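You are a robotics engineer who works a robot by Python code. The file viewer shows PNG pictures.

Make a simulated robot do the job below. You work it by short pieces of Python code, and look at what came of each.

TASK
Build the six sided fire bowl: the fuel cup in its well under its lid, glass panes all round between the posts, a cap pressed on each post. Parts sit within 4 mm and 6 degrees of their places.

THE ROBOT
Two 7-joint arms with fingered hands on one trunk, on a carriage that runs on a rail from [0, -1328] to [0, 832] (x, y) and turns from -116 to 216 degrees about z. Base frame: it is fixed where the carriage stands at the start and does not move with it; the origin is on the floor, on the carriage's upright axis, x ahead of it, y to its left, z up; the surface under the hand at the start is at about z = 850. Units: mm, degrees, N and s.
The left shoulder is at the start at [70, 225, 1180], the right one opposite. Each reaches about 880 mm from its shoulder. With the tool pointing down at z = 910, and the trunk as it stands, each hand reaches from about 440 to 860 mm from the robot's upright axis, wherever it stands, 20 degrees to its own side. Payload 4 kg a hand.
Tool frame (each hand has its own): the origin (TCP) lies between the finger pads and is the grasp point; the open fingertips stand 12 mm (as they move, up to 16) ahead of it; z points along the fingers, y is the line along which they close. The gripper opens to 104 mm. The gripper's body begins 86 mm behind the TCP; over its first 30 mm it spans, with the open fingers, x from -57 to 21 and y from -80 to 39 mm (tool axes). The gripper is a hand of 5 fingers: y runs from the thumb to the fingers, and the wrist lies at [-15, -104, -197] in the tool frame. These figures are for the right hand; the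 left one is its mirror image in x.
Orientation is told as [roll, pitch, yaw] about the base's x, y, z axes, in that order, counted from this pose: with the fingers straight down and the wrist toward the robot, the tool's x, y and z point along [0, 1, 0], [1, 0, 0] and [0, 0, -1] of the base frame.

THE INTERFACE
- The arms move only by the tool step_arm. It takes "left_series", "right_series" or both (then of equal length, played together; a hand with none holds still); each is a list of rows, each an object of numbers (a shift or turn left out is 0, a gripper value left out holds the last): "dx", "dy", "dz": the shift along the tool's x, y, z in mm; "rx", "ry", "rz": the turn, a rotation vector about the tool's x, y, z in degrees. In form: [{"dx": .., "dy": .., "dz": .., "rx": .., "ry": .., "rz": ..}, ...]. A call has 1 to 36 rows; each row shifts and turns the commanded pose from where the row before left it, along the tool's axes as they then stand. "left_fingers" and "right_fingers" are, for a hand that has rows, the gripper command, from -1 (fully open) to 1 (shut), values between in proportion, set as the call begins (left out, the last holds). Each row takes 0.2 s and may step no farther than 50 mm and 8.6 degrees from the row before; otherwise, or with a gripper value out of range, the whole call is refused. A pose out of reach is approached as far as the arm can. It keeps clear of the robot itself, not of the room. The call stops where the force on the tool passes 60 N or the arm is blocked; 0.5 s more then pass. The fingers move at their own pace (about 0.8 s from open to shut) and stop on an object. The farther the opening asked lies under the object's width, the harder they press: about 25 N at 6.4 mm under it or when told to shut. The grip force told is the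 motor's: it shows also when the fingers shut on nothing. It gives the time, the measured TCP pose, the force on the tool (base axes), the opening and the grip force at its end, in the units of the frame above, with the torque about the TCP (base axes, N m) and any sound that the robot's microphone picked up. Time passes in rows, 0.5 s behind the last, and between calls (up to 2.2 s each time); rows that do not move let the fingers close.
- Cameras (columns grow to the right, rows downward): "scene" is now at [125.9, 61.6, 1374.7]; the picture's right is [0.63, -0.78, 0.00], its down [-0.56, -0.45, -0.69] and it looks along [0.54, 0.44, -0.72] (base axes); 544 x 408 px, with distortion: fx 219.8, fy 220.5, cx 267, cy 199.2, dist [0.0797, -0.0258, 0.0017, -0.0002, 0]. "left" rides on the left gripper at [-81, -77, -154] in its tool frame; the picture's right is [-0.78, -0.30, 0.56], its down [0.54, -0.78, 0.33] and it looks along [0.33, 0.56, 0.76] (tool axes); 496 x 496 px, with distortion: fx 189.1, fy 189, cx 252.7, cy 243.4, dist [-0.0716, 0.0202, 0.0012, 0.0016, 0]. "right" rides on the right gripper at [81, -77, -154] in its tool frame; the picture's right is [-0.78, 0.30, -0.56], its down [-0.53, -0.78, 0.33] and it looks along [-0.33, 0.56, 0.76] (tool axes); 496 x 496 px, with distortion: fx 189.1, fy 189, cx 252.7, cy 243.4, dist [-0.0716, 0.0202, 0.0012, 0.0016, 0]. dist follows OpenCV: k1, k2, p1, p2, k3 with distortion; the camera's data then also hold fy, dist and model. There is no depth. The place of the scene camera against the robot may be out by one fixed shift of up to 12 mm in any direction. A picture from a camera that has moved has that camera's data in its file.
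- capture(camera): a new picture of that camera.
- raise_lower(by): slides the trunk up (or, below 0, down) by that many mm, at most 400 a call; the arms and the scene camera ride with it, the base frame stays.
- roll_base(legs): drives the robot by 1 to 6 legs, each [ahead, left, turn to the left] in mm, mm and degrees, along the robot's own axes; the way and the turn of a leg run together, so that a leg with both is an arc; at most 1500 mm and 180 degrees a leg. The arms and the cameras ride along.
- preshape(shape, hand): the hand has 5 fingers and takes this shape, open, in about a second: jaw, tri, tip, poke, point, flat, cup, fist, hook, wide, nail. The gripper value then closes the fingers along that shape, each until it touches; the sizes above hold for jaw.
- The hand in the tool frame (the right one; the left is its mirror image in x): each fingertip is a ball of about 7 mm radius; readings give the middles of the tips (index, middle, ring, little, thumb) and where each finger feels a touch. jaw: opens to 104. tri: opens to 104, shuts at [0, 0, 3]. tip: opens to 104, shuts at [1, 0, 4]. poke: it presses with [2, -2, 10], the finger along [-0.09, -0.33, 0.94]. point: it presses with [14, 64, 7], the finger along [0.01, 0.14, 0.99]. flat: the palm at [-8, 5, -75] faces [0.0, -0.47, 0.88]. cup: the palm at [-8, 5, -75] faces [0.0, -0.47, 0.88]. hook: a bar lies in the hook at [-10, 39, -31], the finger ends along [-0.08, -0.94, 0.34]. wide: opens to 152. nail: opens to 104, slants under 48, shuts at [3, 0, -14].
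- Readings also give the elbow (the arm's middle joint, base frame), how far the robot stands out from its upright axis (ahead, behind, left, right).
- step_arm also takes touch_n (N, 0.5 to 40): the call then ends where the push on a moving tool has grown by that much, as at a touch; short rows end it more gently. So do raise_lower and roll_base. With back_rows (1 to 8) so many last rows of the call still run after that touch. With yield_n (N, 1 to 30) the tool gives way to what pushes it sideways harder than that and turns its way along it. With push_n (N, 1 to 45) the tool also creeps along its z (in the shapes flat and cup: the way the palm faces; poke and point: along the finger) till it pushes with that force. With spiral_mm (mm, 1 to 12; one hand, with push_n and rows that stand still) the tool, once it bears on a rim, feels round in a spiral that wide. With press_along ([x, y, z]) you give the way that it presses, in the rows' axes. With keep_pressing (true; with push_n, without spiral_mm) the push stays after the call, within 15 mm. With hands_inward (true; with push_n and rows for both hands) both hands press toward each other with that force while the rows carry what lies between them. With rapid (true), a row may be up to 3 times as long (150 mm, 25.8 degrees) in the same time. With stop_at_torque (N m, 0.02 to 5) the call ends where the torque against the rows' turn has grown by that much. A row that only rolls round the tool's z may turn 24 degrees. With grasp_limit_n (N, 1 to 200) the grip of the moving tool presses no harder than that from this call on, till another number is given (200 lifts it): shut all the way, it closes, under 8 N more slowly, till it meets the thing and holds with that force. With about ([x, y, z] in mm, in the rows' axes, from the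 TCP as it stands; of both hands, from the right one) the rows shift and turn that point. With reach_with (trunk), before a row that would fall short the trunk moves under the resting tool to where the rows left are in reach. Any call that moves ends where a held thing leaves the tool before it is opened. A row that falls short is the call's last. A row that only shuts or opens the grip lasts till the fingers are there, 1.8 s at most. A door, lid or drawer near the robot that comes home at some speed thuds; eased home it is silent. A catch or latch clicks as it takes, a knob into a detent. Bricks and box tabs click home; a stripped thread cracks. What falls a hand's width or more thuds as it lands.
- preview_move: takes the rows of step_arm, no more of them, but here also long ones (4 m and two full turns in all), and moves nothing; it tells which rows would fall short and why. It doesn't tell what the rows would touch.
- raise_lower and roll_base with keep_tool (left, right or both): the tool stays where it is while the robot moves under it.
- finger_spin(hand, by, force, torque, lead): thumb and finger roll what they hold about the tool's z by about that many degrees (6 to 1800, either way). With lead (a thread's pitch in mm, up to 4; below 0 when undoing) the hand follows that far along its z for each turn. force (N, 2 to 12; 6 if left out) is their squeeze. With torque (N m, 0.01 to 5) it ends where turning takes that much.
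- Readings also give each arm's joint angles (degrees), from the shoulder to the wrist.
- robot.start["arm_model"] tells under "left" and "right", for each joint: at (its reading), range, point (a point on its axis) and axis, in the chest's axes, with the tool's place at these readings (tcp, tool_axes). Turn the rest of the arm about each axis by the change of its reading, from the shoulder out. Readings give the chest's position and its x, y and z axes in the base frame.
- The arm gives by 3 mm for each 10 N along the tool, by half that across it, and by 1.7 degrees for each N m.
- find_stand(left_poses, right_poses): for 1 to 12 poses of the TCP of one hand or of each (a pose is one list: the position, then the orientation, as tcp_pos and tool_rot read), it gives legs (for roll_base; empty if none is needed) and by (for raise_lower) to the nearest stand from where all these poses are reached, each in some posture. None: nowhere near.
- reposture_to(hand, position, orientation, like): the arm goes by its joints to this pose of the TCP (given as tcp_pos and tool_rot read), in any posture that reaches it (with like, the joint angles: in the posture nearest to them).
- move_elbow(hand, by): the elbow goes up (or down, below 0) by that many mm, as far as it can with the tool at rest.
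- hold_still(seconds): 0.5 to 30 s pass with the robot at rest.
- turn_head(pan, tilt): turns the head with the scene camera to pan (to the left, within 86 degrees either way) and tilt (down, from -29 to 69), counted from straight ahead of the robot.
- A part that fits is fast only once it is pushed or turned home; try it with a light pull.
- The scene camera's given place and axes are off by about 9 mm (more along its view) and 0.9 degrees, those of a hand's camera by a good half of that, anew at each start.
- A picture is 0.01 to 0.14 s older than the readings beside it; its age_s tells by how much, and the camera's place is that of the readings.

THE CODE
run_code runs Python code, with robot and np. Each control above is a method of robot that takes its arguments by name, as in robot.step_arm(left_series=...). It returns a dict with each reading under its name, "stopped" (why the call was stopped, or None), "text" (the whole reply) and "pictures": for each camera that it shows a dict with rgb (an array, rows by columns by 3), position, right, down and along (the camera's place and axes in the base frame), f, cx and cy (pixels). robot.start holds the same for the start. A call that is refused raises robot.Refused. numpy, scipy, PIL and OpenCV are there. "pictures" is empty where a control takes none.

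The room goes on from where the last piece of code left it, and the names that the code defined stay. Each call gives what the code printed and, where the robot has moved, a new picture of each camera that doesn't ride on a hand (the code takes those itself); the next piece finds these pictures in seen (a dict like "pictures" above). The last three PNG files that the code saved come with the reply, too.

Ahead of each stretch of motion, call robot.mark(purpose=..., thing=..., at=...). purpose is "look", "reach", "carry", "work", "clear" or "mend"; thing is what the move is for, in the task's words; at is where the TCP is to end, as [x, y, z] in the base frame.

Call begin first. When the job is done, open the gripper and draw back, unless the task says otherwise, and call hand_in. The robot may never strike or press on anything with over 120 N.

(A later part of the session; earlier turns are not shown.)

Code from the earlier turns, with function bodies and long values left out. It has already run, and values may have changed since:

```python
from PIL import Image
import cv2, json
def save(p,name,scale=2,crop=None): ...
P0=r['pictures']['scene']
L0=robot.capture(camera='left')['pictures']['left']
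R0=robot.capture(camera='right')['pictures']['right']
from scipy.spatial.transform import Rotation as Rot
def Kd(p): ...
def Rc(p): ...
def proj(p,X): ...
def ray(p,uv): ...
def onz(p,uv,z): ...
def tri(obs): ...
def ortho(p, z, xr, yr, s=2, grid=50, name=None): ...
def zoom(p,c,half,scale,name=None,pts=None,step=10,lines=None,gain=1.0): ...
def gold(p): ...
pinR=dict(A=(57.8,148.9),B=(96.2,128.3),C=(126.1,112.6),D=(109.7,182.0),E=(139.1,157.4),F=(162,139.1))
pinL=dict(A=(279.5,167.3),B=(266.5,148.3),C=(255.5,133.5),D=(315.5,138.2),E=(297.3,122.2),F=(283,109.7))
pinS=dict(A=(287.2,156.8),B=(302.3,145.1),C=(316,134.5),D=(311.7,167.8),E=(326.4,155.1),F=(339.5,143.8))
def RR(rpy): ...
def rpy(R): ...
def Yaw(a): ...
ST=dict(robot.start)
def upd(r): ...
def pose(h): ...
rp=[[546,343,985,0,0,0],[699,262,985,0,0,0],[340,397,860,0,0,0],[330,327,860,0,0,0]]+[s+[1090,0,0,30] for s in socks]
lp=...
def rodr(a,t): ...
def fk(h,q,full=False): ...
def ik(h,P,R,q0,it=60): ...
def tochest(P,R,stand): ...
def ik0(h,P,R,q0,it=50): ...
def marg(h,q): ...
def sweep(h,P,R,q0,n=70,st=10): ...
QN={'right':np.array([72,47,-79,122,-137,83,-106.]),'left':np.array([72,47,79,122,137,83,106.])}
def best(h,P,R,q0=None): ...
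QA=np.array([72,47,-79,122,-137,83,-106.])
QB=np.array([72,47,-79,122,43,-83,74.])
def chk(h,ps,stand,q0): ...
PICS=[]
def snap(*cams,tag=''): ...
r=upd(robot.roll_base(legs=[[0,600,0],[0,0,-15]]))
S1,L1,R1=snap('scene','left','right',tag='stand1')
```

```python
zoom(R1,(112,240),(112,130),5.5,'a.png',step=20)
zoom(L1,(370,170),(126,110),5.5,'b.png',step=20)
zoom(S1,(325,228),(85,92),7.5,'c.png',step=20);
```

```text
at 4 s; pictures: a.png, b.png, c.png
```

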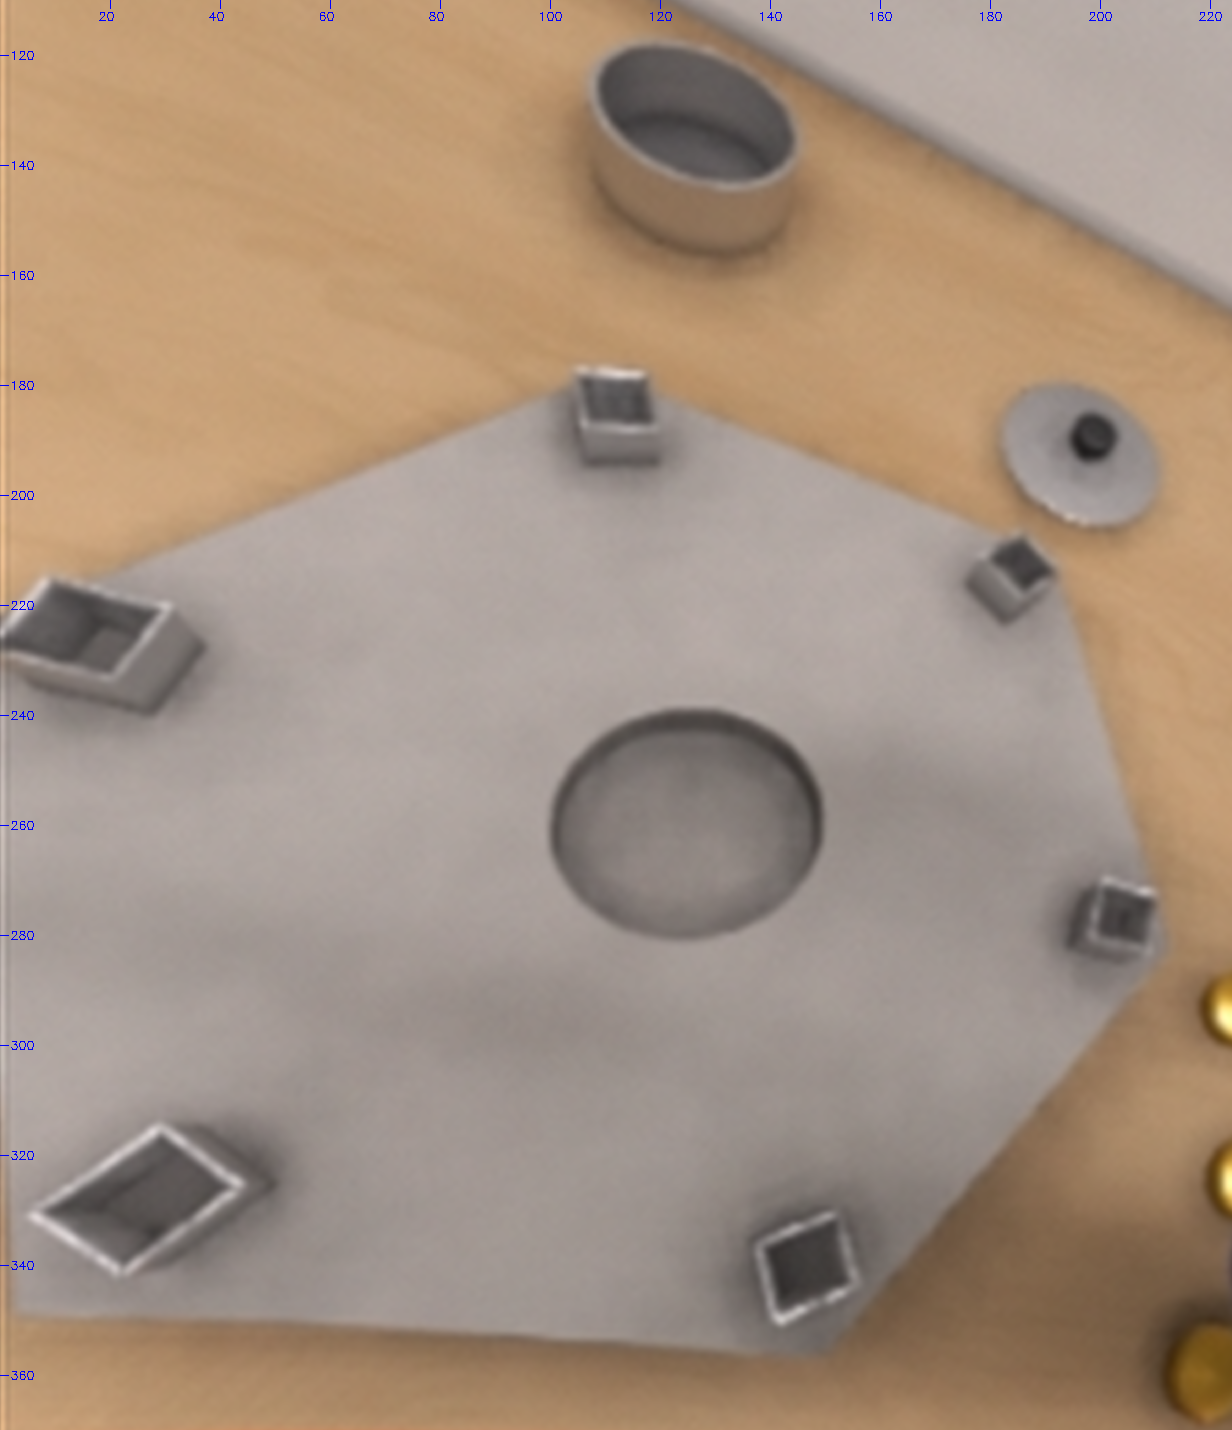

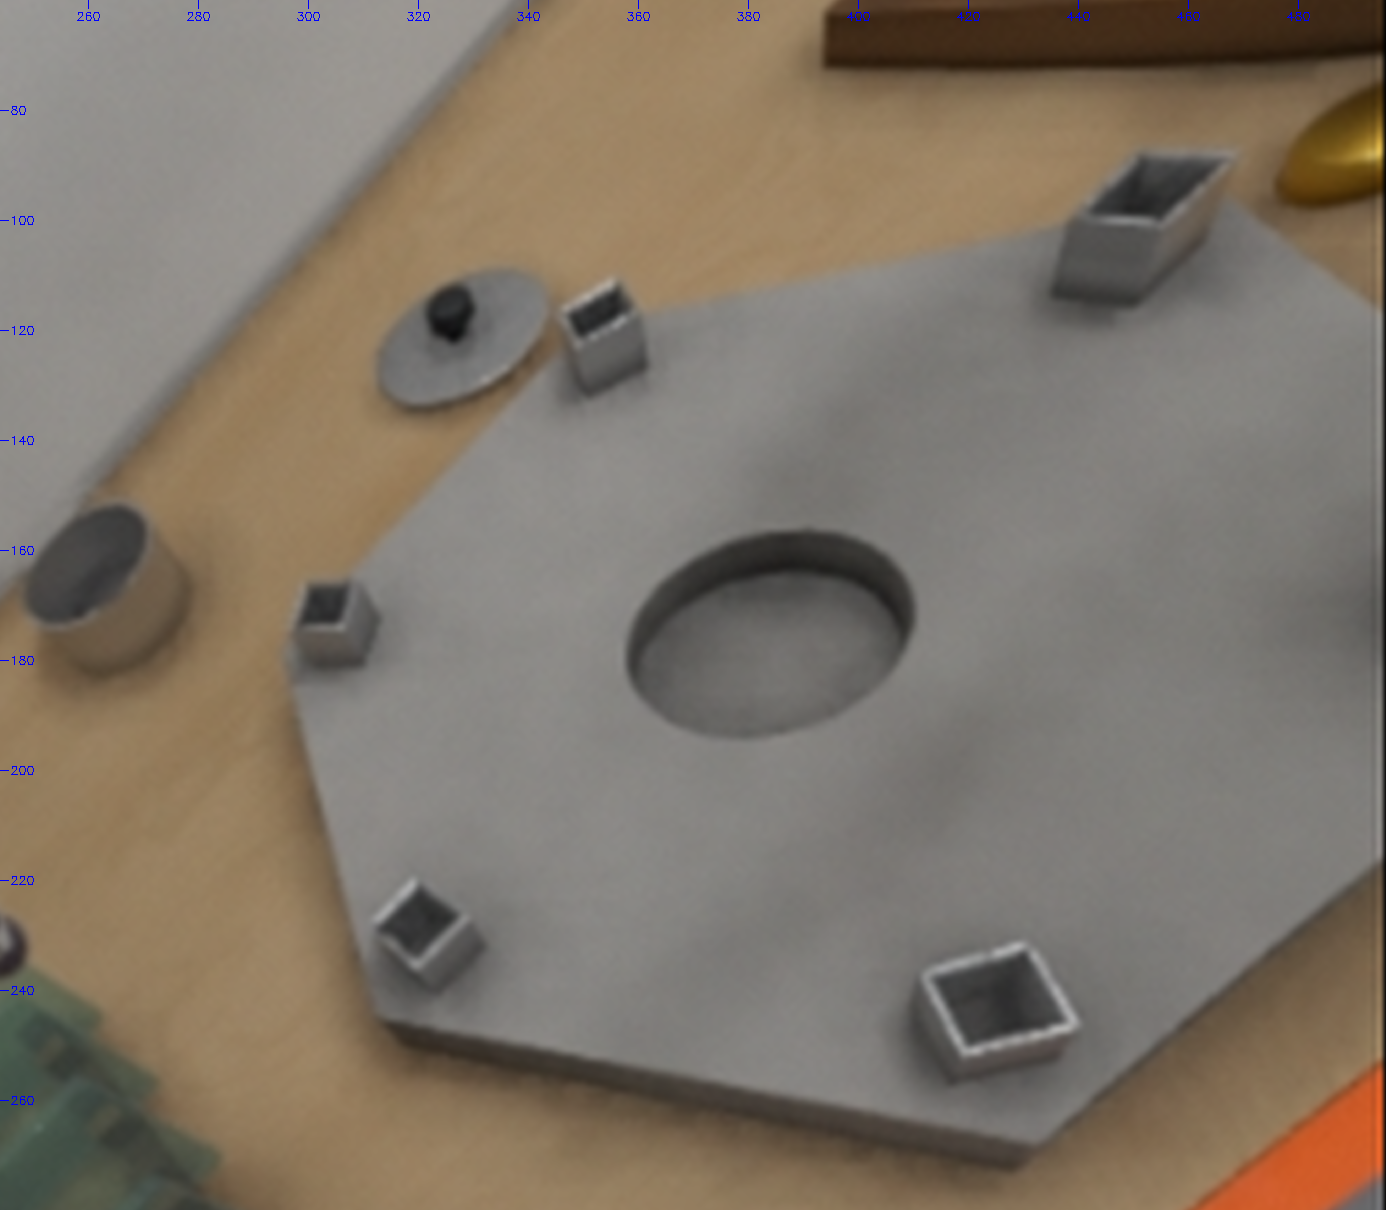

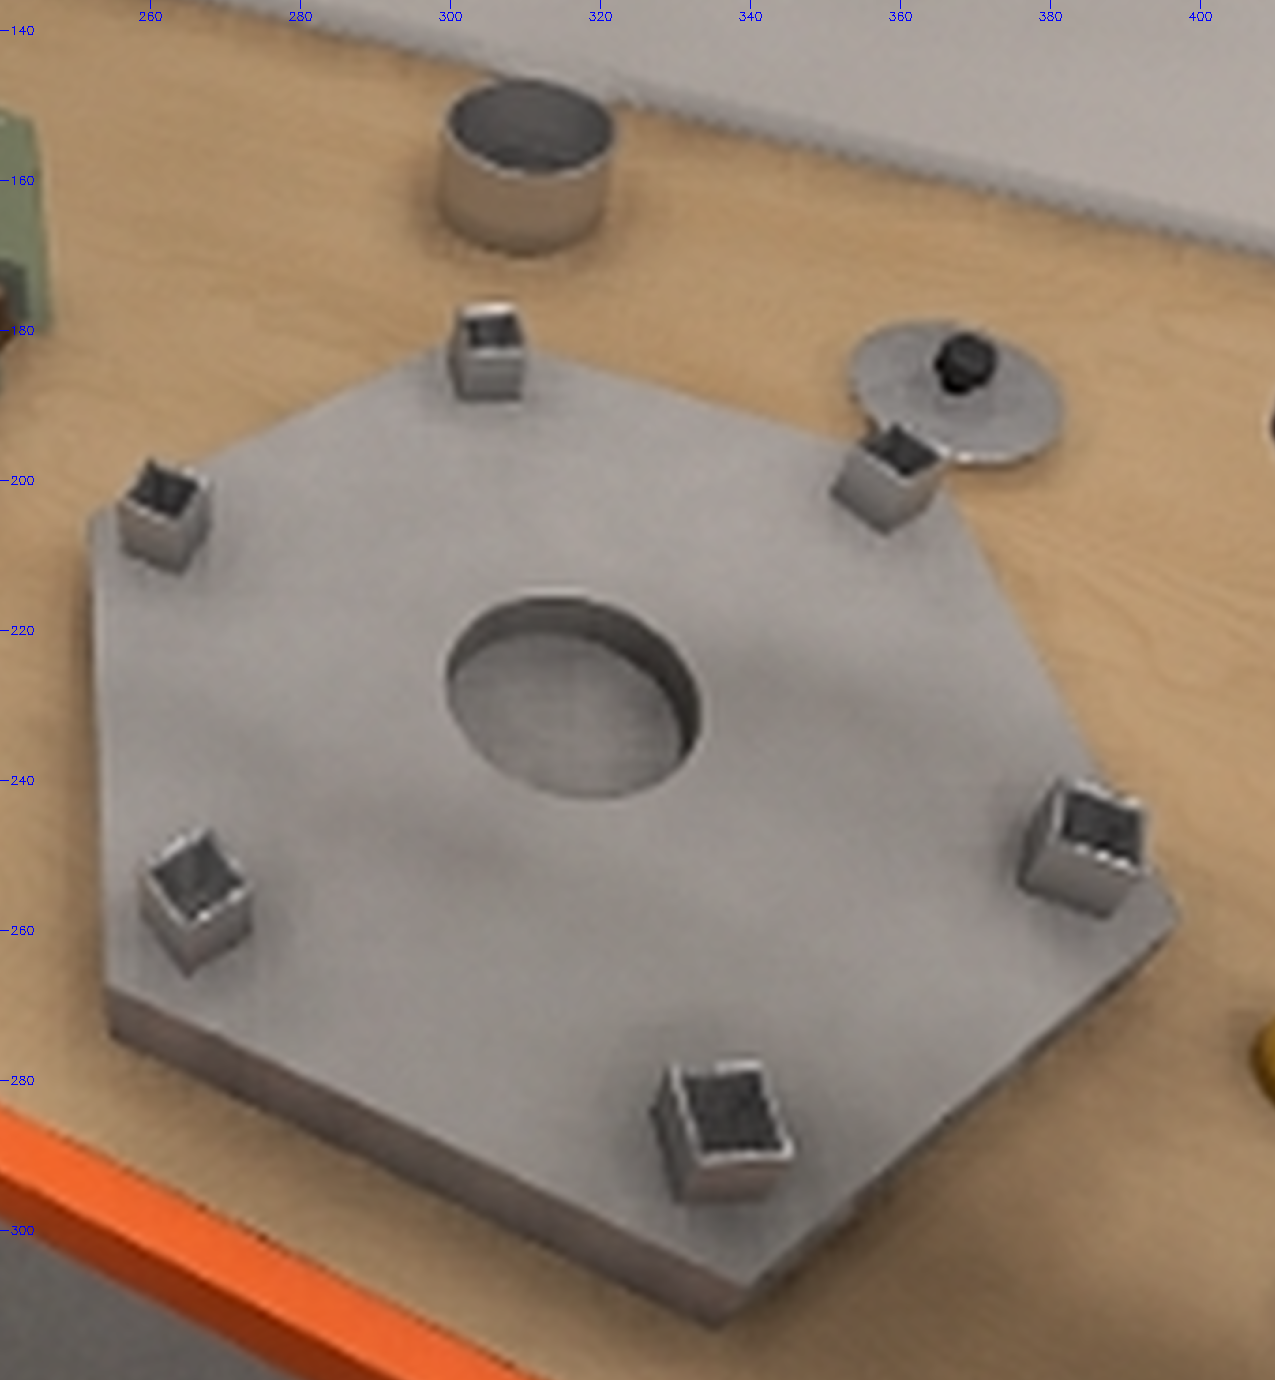

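```python
PAR={};PRI={}
def par(n,v,s=None):
    PAR[n]=np.atleast_1d(np.array(v,float))
    if s is not None: PRI[n]=(PAR[n].copy(),np.broadcast_to(np.array(s,float),PAR[n].shape).copy())
par('m_left',np.zeros(6),[3,3,3,.35,.35,.35]);par('m_right',np.zeros(6),[3,3,3,.35,.35,.35]);par('m_scene',np.zeros(6),[7,7,9,.6,.6,.6])
par('hex',[525,668,-1]);par('hexd',[880,200,850]);par('sock',[163,12,908])
def cam(p,Q=None):
    Q=PAR if Q is None else Q
    m=Q['m_'+p['cam']];n=Q.get('n%d'%p['id'],np.zeros(6));R=Rc(p)
    pos=np.asarray(p['position'])+R@m[:3]+n[:3]
    R=Rot.from_rotvec(np.radians(n[3:])).as_matrix()@R@Rot.from_rotvec(np.radians(m[3:])).as_matrix()
    return dict(p,position=pos,right=R[:,0],down=R[:,1],along=R[:,2],_R=R)
_Rc=Rc
def Rc(p): return p['_R'] if '_R' in p else _Rc(p)
def u2(a): a=np.radians(a);return np.array([np.cos(a),np.sin(a),0.])
def sang(k,Q=None): return (PAR if Q is None else Q)['hex'][2]+30+60*k
def sockc(k,Q=None):
    Q=PAR if Q is None else Q
    return np.array([Q['hex'][0],Q['hex'][1],Q['sock'][2]])+Q['sock'][0]*u2(sang(k,Q))
def sockcorner(k,j,Q): return sockc(k,Q)+Q['sock'][1]*2**.5*u2(sang(k,Q)+45+90*j)
def hexcorner(k,bot,Q): return np.array([Q['hex'][0],Q['hex'][1],Q['hexd'][2 if bot else 0]])+Q['hexd'][1]*u2(sang(k,Q))
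OBS=[] # (pic,fn,uv,normal or None,sigma,tag)
def ob(p,fn,uv,s=0.5,n=None,tag=''):
    if 'n%d'%p['id'] not in PAR: par('n%d'%p['id'],np.zeros(6),[.5,.5,.5,.05,.05,.05])
    OBS.append((p,fn,np.array(uv,float).reshape(-1,2),None if n is None else np.array(n).reshape(-1,2),s,tag))
def obp(p,name,uv,s=0.5,init=None):
    if name not in PAR: par(name,init)
    ob(p,lambda Q,name=name:Q[name],uv,s,tag=name)
class Track(dict):
    def __init__(s,d): super().__init__(d);s.used=set()
    def __getitem__(s,k): s.used.add(k);return dict.__getitem__(s,k)
    def get(s,k,d=None):
        if k in s: return s[k]
        return d
def ores(o,Q,cams=None):
    p,fn,uv,n,s,tag=o
    c=cams[p['id']] if cams is not None else cam(p,Q)
    d=proj(c,np.asarray(fn(Q)).reshape(-1,3))-uv
    return (d.ravel() if n is None else (d*n).sum(1))/s
def solve(free=None,obs=None,it=6,v=True):
    obs=OBS if obs is None else obs
    deps=[]
    for o in obs:
        T=Track(PAR);ores(o,T);deps.append(T.used)
    names=[n for n in PAR if any(n in d for d in deps) and (free is None or n in free)]
    off={};N=0
    for n in names: off[n]=N;N+=len(PAR[n])
    pics={o[0]['id']:o[0] for o in obs}
    for _ in range(it):
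        H=np.zeros((N,N));g=np.zeros(N);cams={i:cam(p) for i,p in pics.items()};cc={};tot=[]
        for o,d in zip(obs,deps):
            r=ores(o,PAR,cams);w=1/np.sqrt(1+(r/2)**2);tot.append(r);idx=[];J=[]
            for n in d:
                if n not in off: continue
                for j in range(len(PAR[n])):
                    PAR[n][j]+=1e-3
                    if n=='m_'+o[0]['cam'] or n=='n%d'%o[0]['id']:
                        key=(o[0]['id'],n,j)
                        if key not in cc: cc[key]=cam(o[0])
                        rr=ores(o,PAR,{o[0]['id']:cc[key]})
                    else: rr=ores(o,PAR,cams)
                    PAR[n][j]-=1e-3
                    J.append((rr-r)/1e-3);idx.append(off[n]+j)
            if not idx: continue
            J=np.array(J).T*w[:,None];H[np.ix_(idx,idx)]+=J.T@J;g[idx]+=J.T@(r*w)
        for n in names:
            s=slice(off[n],off[n]+len(PAR[n]))
            if n in PRI:
                H[s,s]+=np.diag(1/PRI[n][1]**2);g[s]+=(PAR[n]-PRI[n][0])/PRI[n][1]**2
        H+=1e-6*np.eye(N)
        dx=-np.linalg.solve(H,g)
        for n in names: PAR[n]+=dx[off[n]:off[n]+len(PAR[n])]
        if abs(dx).max()<0.01:break
    sd=np.sqrt(np.diag(np.linalg.inv(H)));global SD
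    SD={n:sd[off[n]:off[n]+len(PAR[n])] for n in names}
    if v: tot=np.concatenate(tot);print('rms',tot.std().round(2),'n',len(tot))
def show(*ns):
    for n in ns: print(n,PAR[n],'+-',SD.get(n))
def zz(x0,y0,s): return lambda a:(x0+a[0]/s,y0+a[1]/s)
def addsock(p,f,d,s=0.5):
    for k,cs in d.items():
        cs=np.array([f(c) for c in cs]);pr=proj(cam(p),np.array([sockcorner(k,j,PAR) for j in range(4)]))
        if len(cs)==4: pr=pr-pr.mean(0)+cs.mean(0)
        for c in cs:
            j=int(np.argmin(np.linalg.norm(pr-c,axis=1)));ob(p,lambda Q,k=k,j=j:sockcorner(k,j,Q),c,s,tag='sock%d'%k)
def addhex(p,f,d,bot=0,s=0.6):
    for k,c in d.items(): ob(p,lambda Q,k=k:hexcorner(k,bot,Q),f(c),s,tag='hex')
f=zz(0,110,5.5)
addsock(R1,f,{0:[(578,372),(647,374),(656,425),(583,427)],2:[(161,1128),(241,1185),(122,1272),(34,1215)],3:[(758,1243),(835,1214),(858,1288),(780,1322)],4:[(1102,880),(1156,890),(1148,945),(1089,936)],5:[(1024,535),(1056,570),(1019,596),(987,559)]})
addhex(R1,f,{3:(828,1355),4:(1166,948)});obp(R1,'cuprim',f((695,115)),.8,[838,775,900]);obp(R1,'knob',f((1094,437)),.7,[790,551,880])
f=zz(244,60,5.5)
addsock(L1,f,{0:[(303,583),(353,582),(344,622),(297,627)],1:[(416,882),(467,915),(421,957),(376,921)],2:[(1026,945),(1077,1023),(967,1051),(919,975)],4:[(1143,153),(1235,153),(1158,221),(1077,218)],5:[(562,312),(615,283),(632,313),(579,342)]})
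addhex(L1,f,{1:(385,1019),2:(1035,1145)});addhex(L1,f,{1:(405,1043),2:(1020,1168)},1);obp(L1,'cuprim',f((88,565)),.8);obp(L1,'knob',f((450,310)),.7)
f=zz(240,136,7.5)
addsock(S1,f,{0:[(460,310),(515,308),(524,347),(463,349)],1:[(153,460),(206,478),(180,520),(123,501)],2:[(207,833),(249,885),(190,922),(145,870)],3:[(672,1068),(760,1064),(793,1157),(697,1160)],4:[(1066,780),(1144,799),(1140,869),(1055,838)],5:[(899,424),(944,456),(907,480),(862,446)]})
addhex(S1,f,{2:(105,984),3:(747,1287),4:(1180,908)});addhex(S1,f,{2:(112,1036),3:(716,1329)},1);obp(S1,'cuprim',f((530,128)),.8);obp(S1,'knob',f((967,360)),.7)
f=zz(150,97,10)
addsock(P0,f,{3:[(400,787),(472,795),(450,853),(367,845)],4:[(925,680),(975,712),(925,745),(875,715)]})
addhex(P0,f,{3:(400,968),4:(1005,820),2:(50,710),5:(1115,510)});addhex(P0,f,{3:(430,1047),4:(1013,900)},1);obp(P0,'cuprim',f((973,175)),.8);obp(P0,'knob',f((1272,435)),.7)
obp(R0,'knob',(63,85.5),.8);obp(L0,'knob',(223.6,198.2),.8)
for k in 'ABCDEF':
    X=tri([(R0,pinR[k]),(L0,pinL[k])])[0]
    obp(R0,'pin'+k,pinR[k],.5,X);obp(L0,'pin'+k,pinL[k]);obp(P0,'pin'+k,pinS[k])
capinit=[(369,264),(331,327),(435,256),(338,398),(421,393),(500,411)]
for p in PICS:
    g=gold(p)
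    for i,c in enumerate(capinit):
        uv=proj(p,[c[0],c[1],856]);d=np.linalg.norm(g[:,:2]-uv,axis=1);j=d.argmin()
        if d[j]<12 and 15<uv[0]<p['rgb'].shape[1]-20 and not(p is R1 and i==4): obp(p,'cap%d'%i,g[j,:2],.7,[c[0],c[1],856])
solve()
show(*[n for n in PAR if n[0]!='n'])
```

```text
rms 0.73 n 284
m_left [-0.13 -0.84  2.43  0.3  -0.04  0.08] +- [2.18 2.27 2.15 0.14 0.15 0.14]
m_right [-0.68 -0.28 -2.09  0.38  0.05 -0.2 ] +- [2.18 2.15 2.12 0.15 0.18 0.13]
m_scene [ 0.68  4.05 -9.04 -0.08 -0.95 -0.77] +- [2.62 2.7  2.41 0.15 0.14 0.12]
hex [511.72 661.75   0.14] +- [2.1  2.02 0.1 ]
hexd [887.72 198.56 853.33] +- [2.51 0.55 2.7 ]
sock [164.54  11.96 920.02] +- [0.39 0.1  2.33]
cuprim [829.46 782.55 900.56] +- [4.52 2.42 4.12]
knob [778.53 559.28 873.34] +- [2.46 2.16 2.88]
pinA [ 542.45  342.89 1019.61] +- [2.36 2.17 2.71]
pinB [ 615.99  341.84 1020.79] +- [2.71 2.19 2.85]
pinC [ 691.52  341.77 1020.45] +- [3.26 2.24 3.02]
pinD [ 542.78  262.7  1020.18] +- [2.37 2.02 2.69]
pinE [ 618.8   263.2  1019.42] +- [2.71 2.01 2.83]
pinF [ 693.15  263.31 1019.16] +- [3.19 2.01 2.98]
cap0 [370.13 264.49 858.47] +- [2.32 2.28 2.69]
cap1 [333.2  326.63 858.58] +- [2.4  2.35 2.94]
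cap2 [434.31 256.52 859.3 ] +- [2.33 2.24 2.85]
cap3 [339.71 397.23 858.73] +- [2.4  2.33 2.95]
cap4 [421.49 391.92 858.72] +- [2.59 2.33 3.32]
cap5 [499.47 409.9  858.68] +- [2.28 2.24 2.73]
at 4 s; pictures: none, as the robot has not moved
```

```python
from scipy.ndimage import map_coordinates,gaussian_filter1d
def chan(p,ch):
    a=np.asarray(p['rgb']).astype(float)
    if ch=='g':return a.mean(2)
    if ch=='rb':return a[...,0]-a[...,2]
    if ch=='sat':return 200*(a[...,0]-a[...,2])/(a[...,0]+a[...,2]+10)
    if ch=='gr':return 400*(a[...,1]-a[...,0])/(a[...,0]+a[...,1]+10)
def edges(p,curve,ts,ch='g',pol=0,rng=2.5,thr=4,s=0.5,tag='',add=True,ridge=False):
    # curve(Q,ts)->Nx3 ; normal = tangent turned (tx,ty)->(-ty,tx) ; for ccw circle seen from above it points outward
    c=cam(p);ts=np.asarray(ts,float);a=proj(c,curve(PAR,ts));b=proj(c,curve(PAR,ts+1e-2))
    t=b-a;t/=np.linalg.norm(t,axis=1)[:,None]+1e-12;n=np.stack([-t[:,1],t[:,0]],1)
    I=chan(p,ch);d=np.arange(-rng-2,rng+2.01,0.1);keep=[];uv=[]
    for i in range(len(ts)):
        if not(4<a[i,0]<I.shape[1]-5 and 4<a[i,1]<I.shape[0]-5):continue
        pr=np.mean([map_coordinates(I,[a[i,1]+d*n[i,1]+e*t[i,1],a[i,0]+d*n[i,0]+e*t[i,0]],order=1,mode='nearest') for e in(-.7,0,.7)],0)
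        g=gaussian_filter1d(pr,6,order=2)*-100 if ridge else gaussian_filter1d(pr,6,order=1)*10
        g=abs(g) if pol==0 else g*pol
        j=20+np.argmax(g[20:-20])
        if g[j]>thr and 20<j<len(d)-21: keep.append(i);uv.append(a[i]+d[j]*n[i])
    if keep and add:
        tk=ts[keep];ob(p,lambda Q:curve(Q,tk),uv,s,n[keep],tag)
    return np.array(uv).reshape(-1,2)
def circ(c,r,ts): ts=np.radians(ts);return np.asarray(c)+r*np.stack([np.cos(ts),np.sin(ts),0*ts],1)
def drop(f): OBS[:]=[o for o in OBS if not f(o)]
PRI['hexd']=(np.array([885,200,850.]),np.array([50,50,2.]))
par('well',[42,866]);par('cupr',[38]);par('lid',[778,559,855,42])
wellc=lambda Q,t:circ([Q['hex'][0],Q['hex'][1],Q['hexd'][0]],Q['well'][0],t)
wellb=lambda Q,t:circ([Q['hex'][0],Q['hex'][1],Q['well'][1]],Q['well'][0],t)
cupc=lambda Q,t:circ(Q['cuprim'],Q['cupr'][0],t)
lidc=lambda Q,t:circ(Q['lid'][:3],Q['lid'][3],t)
T=np.arange(0,360,15.)
solve()
for rg in(3,2):
    drop(lambda o:o[5] in('well','cup','lid'))
    for p in(P0,S1,L1,R1):
        edges(p,wellc,T,'g',1,rg,tag='well');edges(p,cupc,T,'g',1,rg,tag='cup');edges(p,lidc,T,'sat',1,rg,tag='lid')
    edges(R0,lidc,T,'sat',1,rg,tag='lid');edges(L0,lidc,T,'sat',1,rg,tag='lid')
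    solve()
show('hex','hexd','sock','well','cuprim','cupr','lid','knob','m_left','m_right','m_scene')
T2=np.arange(0,361,10.)
def ov(p,c,half,scale,curves,name=None,pts=None,**k):
    cc=cam(p)
    if len(c)==3:c=proj(cc,c)
    return zoom(p,c,half,scale,name,lines=[proj(cc,x) for x in curves],pts=None if pts is None else proj(cc,np.array(pts)),**k)
def tile(ims,name,n=3):
    h=max(i.shape[0] for i in ims);w=max(i.shape[1] for i in ims);r=-(-len(ims)//n)
    o=np.zeros((h*r,w*n,3),np.uint8)
    for k,i in enumerate(ims):o[k//n*h:k//n*h+i.shape[0],k%n*w:k%n*w+i.shape[1]]=i
    Image.fromarray(o).save(name)
cb=PAR['cuprim'].copy();cb[2]=PAR['hexd'][2]
ims=[]
for X,cv in((PAR['cuprim'],[cupc(PAR,T2),circ(cb,PAR['cupr'][0]+2,T2)]),(PAR['lid'][:3],[lidc(PAR,T2)]),([*PAR['hex'][:2],880],[wellc(PAR,T2),wellb(PAR,T2)])):
    for p in(S1,L1,R1): ims.append(ov(p,X,30,8,cv))
tile(ims,'a.png')
print('table far edge',[onz(cam(R1),uv,850) for uv in[(160,137),(224,171)]],[onz(cam(S1),uv,850) for uv in[(330,152.5),(409,171)]])
```

```text
rms 0.73 n 284
rms 0.64 n 618
rms 0.64 n 618
hex [510.91 661.78   0.17] +- [2.02 1.96 0.1 ]
hexd [887.68 198.76 851.03] +- [1.7  0.53 1.6 ]
sock [164.75  11.98 918.44] +- [0.35 0.1  1.67]
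well [ 45.21 866.  ] +- [   0.16 1000.  ]
cuprim [831.18 782.63 899.07] +- [2.15 1.87 2.  ]
cupr [39.56] +- [0.23]
lid [777.64 559.1  853.28  45.53] +- [1.92 1.87 1.89 0.17]
knob [777.45 559.18 871.49] +- [2.37 2.05 2.28]
m_left [0.38 0.29 3.49 0.28 0.11 0.04] +- [1.98 2.09 1.96 0.12 0.11 0.12]
m_right [-0.56  0.19 -1.15  0.31 -0.06 -0.28] +- [1.99 1.95 1.9  0.12 0.14 0.1 ]
m_scene [-0.4   4.5  -8.91 -0.19 -0.88 -0.77] +- [2.4  2.06 2.25 0.11 0.11 0.1 ]
table far edge [array([921.45, 719.3 , 850.  ]), array([924.86, 491.43, 850.  ])] [array([936.47, 727.56, 850.  ]), array([939.62, 438.48, 850.  ])]
at 4 s; pictures: a.png
```

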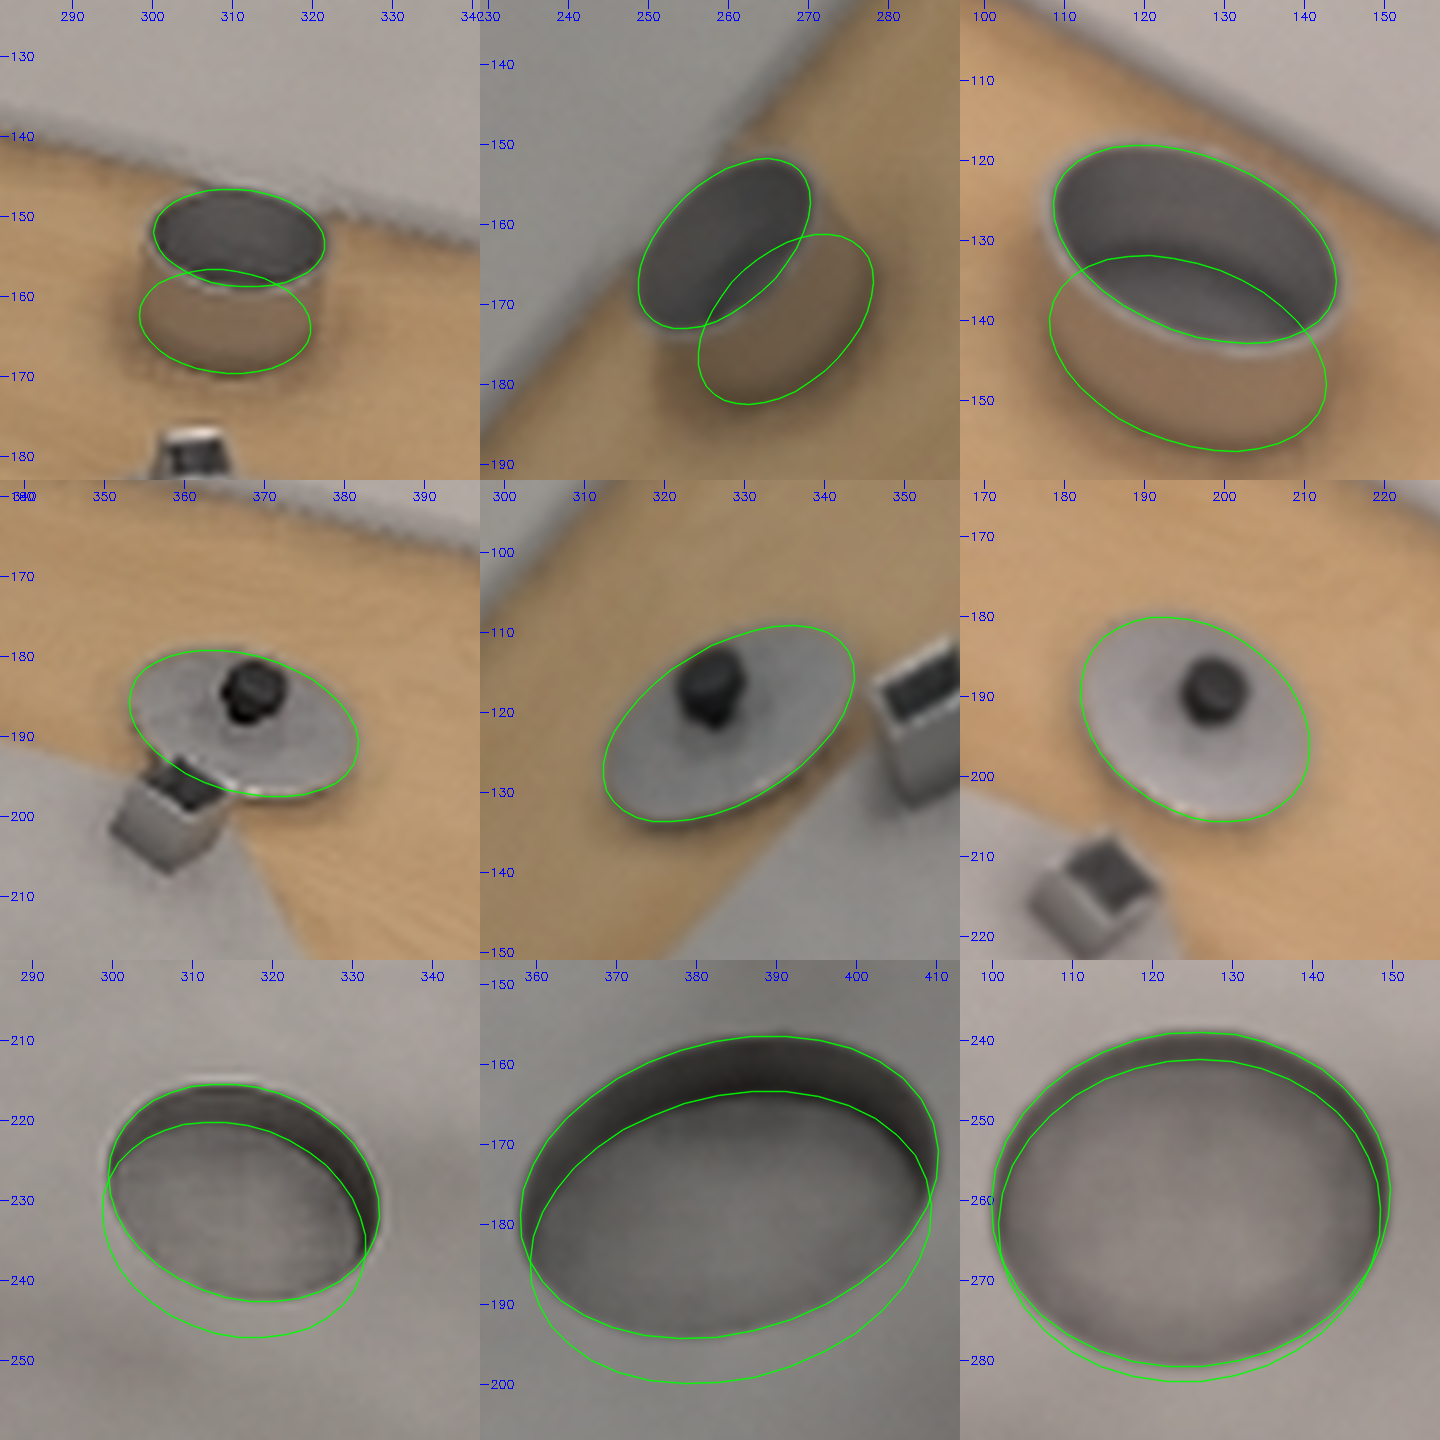

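```python
def chest(): 
    A=np.array(ST['chest axes'],float);return np.array(ST['chest position'],float),A.T
def w2c(P,R): c,A=chest();return A.T@(np.array(P,float)-c),A.T@R
def c2w(P,R): c,A=chest();return c+A@P,A@R
def qnow(h): return np.array(ST[h+'_joint angles'],float)
print(c2w(*fk('left',qnow('left')))[0],ST['left_tcp_pos'])
for P,y in(([760,790,1060],10),([831,783,890],10),([511,662,905],10),([778,559,875],0)):
    m,q,el=best('left',*w2c(P,Yaw(y)),QB);print(P,m,q,el)
m,qt,el=best('left',*w2c([760,790,1060],Yaw(10)),QB)
for s in np.linspace(0,1,11):
    q=qnow('left')*(1-s)+qt*s;p,r,ax,pt=fk('left',q,True);P,R=c2w(p,r);print(round(s,1),P.round(),rpy(R).round(),c2w(pt[3],r)[0].round())
```

```text
[ 415.23  931.53 1119.  ] [413.7, 932.3, 1118.6]
[760, 790, 1060] 44.35197608976854 [ 105.44   50.37 -101.24   78.86   69.18  -70.65   56.78] [296.67 475.8   41.54]
[831, 783, 890] 51.07402600584464 [ 74.85  37.37 -76.27  53.07  51.43 -58.85  47.37] None
[511, 662, 905] 15.769934345147362 [ 72.77  48.8  -86.85 128.23  38.88 -97.6  101.42] [292.58 466.08 -91.33]
[778, 559, 875] 41.700487185728974 [ 81.11  18.7  -93.6   55.06  53.61 -59.38  63.37] [391.3  315.2  -68.06]
0.0 [ 415.  932. 1119.] [  0.   0. -15.] [ 146. 1130. 1097.]
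0.1 [ 449.  918. 1101.] [-10.   0. -12.] [ 168. 1120. 1071.]
0.2 [ 485.  895. 1082.] [-19.   2. -11.] [ 197. 1107. 1051.]
0.3 [ 521.  861. 1064.] [-26.   4. -11.] [ 232. 1091. 1039.]
0.4 [ 556.  821. 1050.] [-30.   7. -12.] [ 270. 1074. 1037.]
0.5 [ 587.  778. 1037.] [-30.  10. -12.] [ 308. 1055. 1047.]
0.6 [ 616.  742. 1027.] [-28.  12. -11.] [ 344. 1037. 1068.]
0.7 [ 646.  718. 1019.] [-23.  12.  -9.] [ 373. 1019. 1100.]
0.8 [ 680.  715. 1018.] [-16.  11.  -4.] [ 395. 1005. 1141.]
0.9 [ 719.  738. 1029.] [-8.  7.  2.] [ 406.  994. 1188.]
1.0 [ 760.  790. 1060.] [-0. -0. 10.] [ 405.  987. 1239.]
at 4 s; pictures: none, as the robot has not moved
```

```python
def brief(r,h):
    print('t',r['t'],'stop:',r['stopped'],'|',h,r[h+'_tcp_pos'],r[h+'_tool_rot'],'F',r[h+'_force'],'T',r[h+'_ft_torque'],'w',r[h+'_width'],'g',r[h+'_grasp_force'])
    ex=[l for l in r['text'].split('\n') if not any(l.startswith(k) for k in('t:','left_tcp','right_tcp','left_tool','right_tool','left_force:','right_force:','left_ft','right_ft','left_width','right_width','left_grasp','right_grasp','left_shape','right_shape','left_elbow','right_elbow','trunk travel','robot x','stands out','chest','head pan',('left' if h=='right' else 'right')+'_'))]
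    for l in ex:print('   ',l)
robot.mark(purpose='reach',thing='fuel cup',at=[831,783,890])
r=upd(robot.preshape(shape='tri',hand='left'));brief(r,'left')
m,qt,el=best('left',*w2c([770,790,1070],Yaw(10)),QB)
r=upd(robot.reposture_to(hand='left',position=[770,790,1070],orientation=[0,0,10],like=[float(x) for x in qt]));brief(r,'left')
L2=snap('left',tag='precup');save(L2,'l.png',2.5)
```

```text
t 5.3 stop: None | left [414.2, 931.7, 1118.3] [0.0, 0.0, -14.4] F [0.4, 0.0, -0.2] T [0.02, -0.02, 0.04] w 102.0 g 0.0
    left_fingertips: [[-7.5, 57.4, 3.4], [9.1, 58.9, 3.9], [24.1, -8.1, -49.5], [37.1, -8.4, -57.8], [0.2, -60.3, 2.5]]
    left_joint angles: [-37.4, 68.8, 82.9, 134.8, 91.3, -99.2, 24.0]
t 10.9 stop: None | left [770.2, 789.9, 1070.0] [0.1, -0.3, 9.8] F [-0.2, -0.4, 0.7] T [0.02, 0.01, 0.0] w 102.0 g 0.1
    left_fingertips: [[-7.5, 57.4, 3.4], [9.1, 58.9, 3.9], [25.1, -7.8, -55.3], [35.8, -8.3, -60.6], [0.2, -60.3, 2.5]]
    left_joint angles: [104.0, 48.8, -97.1, 75.2, 68.6, -72.4, 53.6]
at 11 s; pictures: scene, l.png
```

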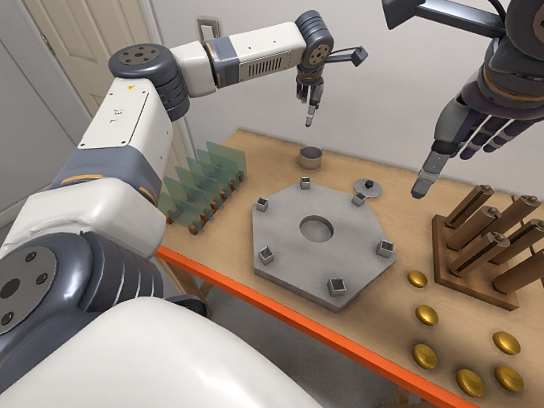

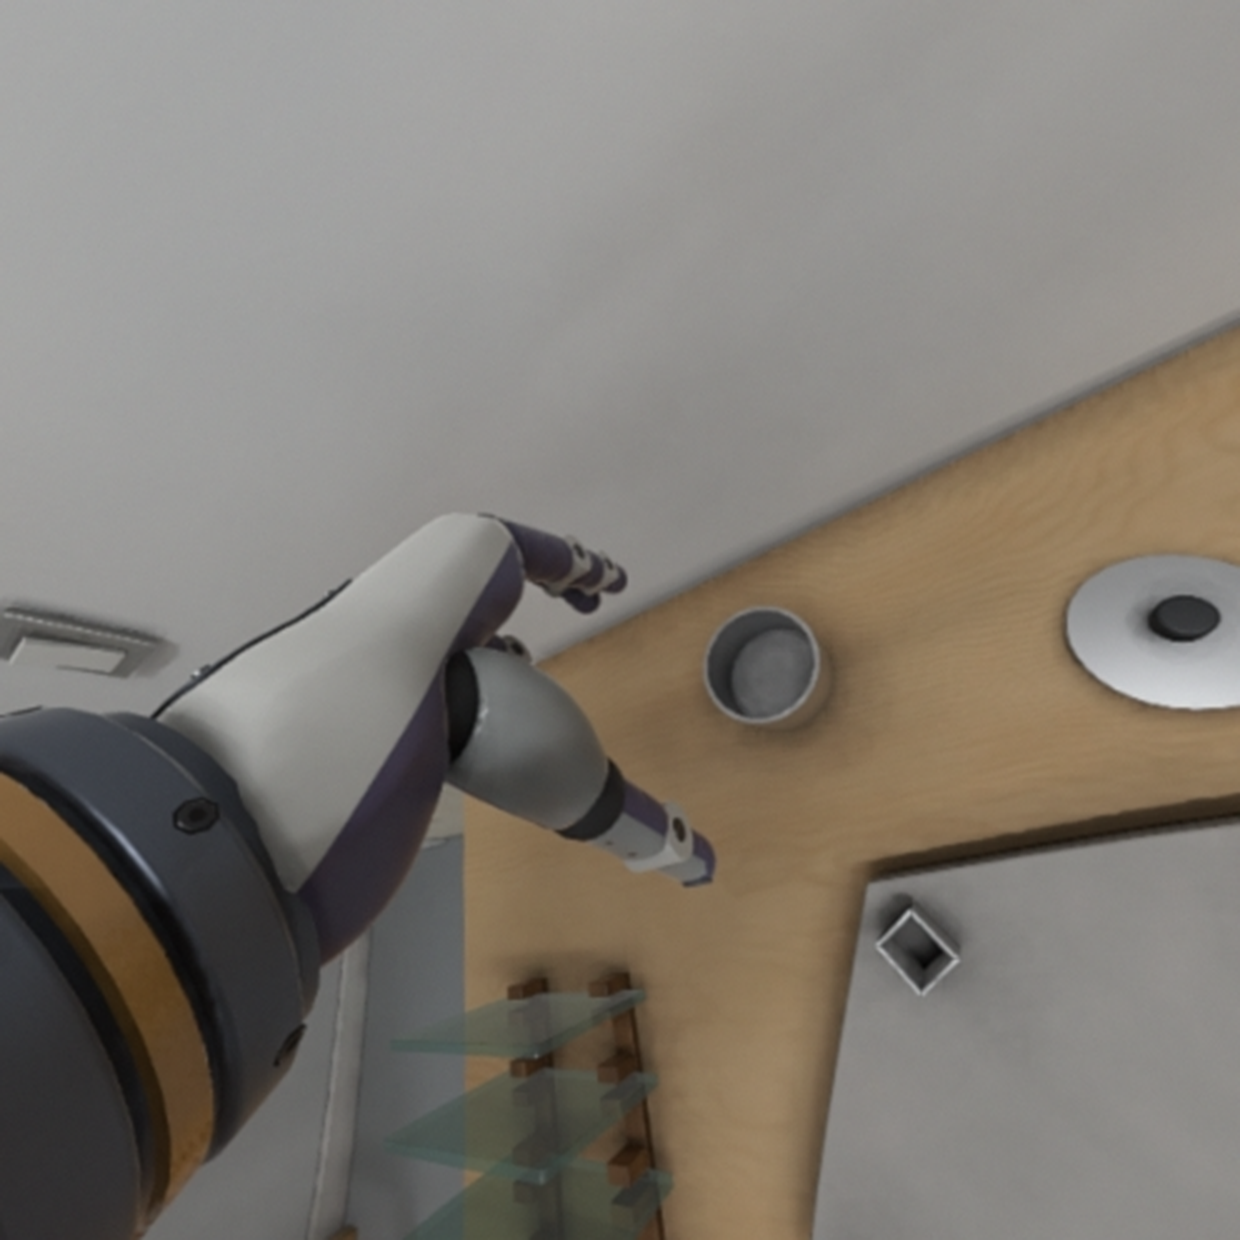

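```python
def seg(fa,fb): return lambda Q,t:np.asarray(fa(Q))[None]*(1-t[:,None])+np.asarray(fb(Q))[None]*t[:,None]
def handmask(p,X):
    # True where point X is hidden by own hand (rough polygon in picture)
    if p['cam']=='scene':return np.zeros(len(X),bool)
    uv=proj(cam(p),X);u=uv[:,0].copy()
    if p['cam']=='right':u=505.4-u
    poly=np.array([(0,275),(60,278),(140,225),(180,200),(205,202),(255,225),(275,262),(292,340),(280,360),(240,352),(180,325),(165,360),(132,392),(120,440),(60,496),(0,496)],np.float32)
    return np.array([cv2.pointPolygonTest(poly,(float(a),float(b)),False)>=0 for a,b in zip(u,uv[:,1])])
def vis(p,curve,ts):
    ts=np.asarray(ts,float);return ts[~handmask(p,curve(PAR,ts))]
def addhexedges(p,rg=2.5,ks=range(6),s=0.5):
    cp=cam(p)['position'];n=0
    for k in ks:
        top=seg(lambda Q,k=k:hexcorner(k,0,Q),lambda Q,k=k:hexcorner((k+1)%6,0,Q))
        ts=vis(p,top,np.linspace(.2,.8,7))
        if not len(ts):continue
        out=(cp-hexcorner(k,0,PAR))@u2(sang(k)+30)
        if out<-5:n+=len(edges(p,top,ts,'sat',1,rg,5,s,'hexe'))
        elif out>40:n+=len(edges(p,top,ts,'g',-1,rg,5,s,'hexe'))
    return n
def addrims(p,ks=range(6),rg=1.8,s=0.4,dmax=480):
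    n=0
    for k in ks:
        if np.linalg.norm(cam(p)['position']-sockc(k))>dmax:continue
        for j in range(4):
            e=seg(lambda Q,k=k,j=j:sockcorner(k,j,Q),lambda Q,k=k,j=j:sockcorner(k,(j+1)%4,Q))
            ts=vis(p,e,[.3,.5,.7])
            if len(ts):n+=len(edges(p,e,ts,'g',1,rg,12,s,'rim',ridge=True))
    return n
def sockcurves(): return [np.array([sockcorner(k,j%4,PAR) for j in range(5)]) for k in range(6)]
def hexcurve(): return [seg(lambda Q:hexcorner(k,0,Q),lambda Q:hexcorner((k+1)%6,0,Q))(PAR,np.linspace(0,1,12)) for k in range(6)]
for rg in(3,2):
    drop(lambda o:o[0] is L2 or o[5] in('hexe','rim'))
    edges(L2,cupc,T,'g',1,rg,tag='cup');edges(L2,lidc,T,'sat',1,rg,tag='lid')
    for p in(L1,R1,L2,S1):print(addhexedges(p,rg),addrims(p),end='; ')
    solve()
show('hex','hexd','sock','well','cuprim','cupr','lid','knob','m_left','m_right','m_scene')
ov(L2,(380,310),(115,100),6,[cupc(PAR,T2),lidc(PAR,T2)]+sockcurves()+hexcurve(),'a.png')
P,R=pose('left');tips=np.array(ST['left_fingertips'])@R.T+P
ov(L2,(260,290),(60,80),8,[],'b.png',pts=tips);
```

```text
30 24; 35 46; 7 12; 42 0; rms 0.64 n 853
30 24; 35 46; 7 12; 40 0; rms 0.62 n 851
hex [511.26 661.49   0.13] +- [1.54 1.57 0.07]
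hexd [887.62 199.63 851.54] +- [1.63 0.32 1.57]
sock [164.58  12.25 918.15] +- [0.26 0.06 1.61]
well [ 45.17 866.  ] +- [   0.14 1000.  ]
cuprim [830.79 782.04 898.99] +- [1.47 1.45 1.76]
cupr [39.54] +- [0.17]
lid [777.88 559.   852.87  45.75] +- [1.53 1.57 1.71 0.14]
knob [777.48 558.95 871.21] +- [2.1  1.79 2.15]
m_left [ 0.53 -0.09  4.27  0.28  0.13  0.03] +- [1.54 1.56 1.63 0.08 0.08 0.08]
m_right [-0.34 -0.12 -0.1   0.28 -0.12 -0.28] +- [1.76 1.64 1.66 0.09 0.1  0.08]
m_scene [ 0.13  4.39 -8.35 -0.21 -0.89 -0.76] +- [1.96 1.86 1.94 0.09 0.09 0.09]
at 11 s; pictures: a.png, b.png
```

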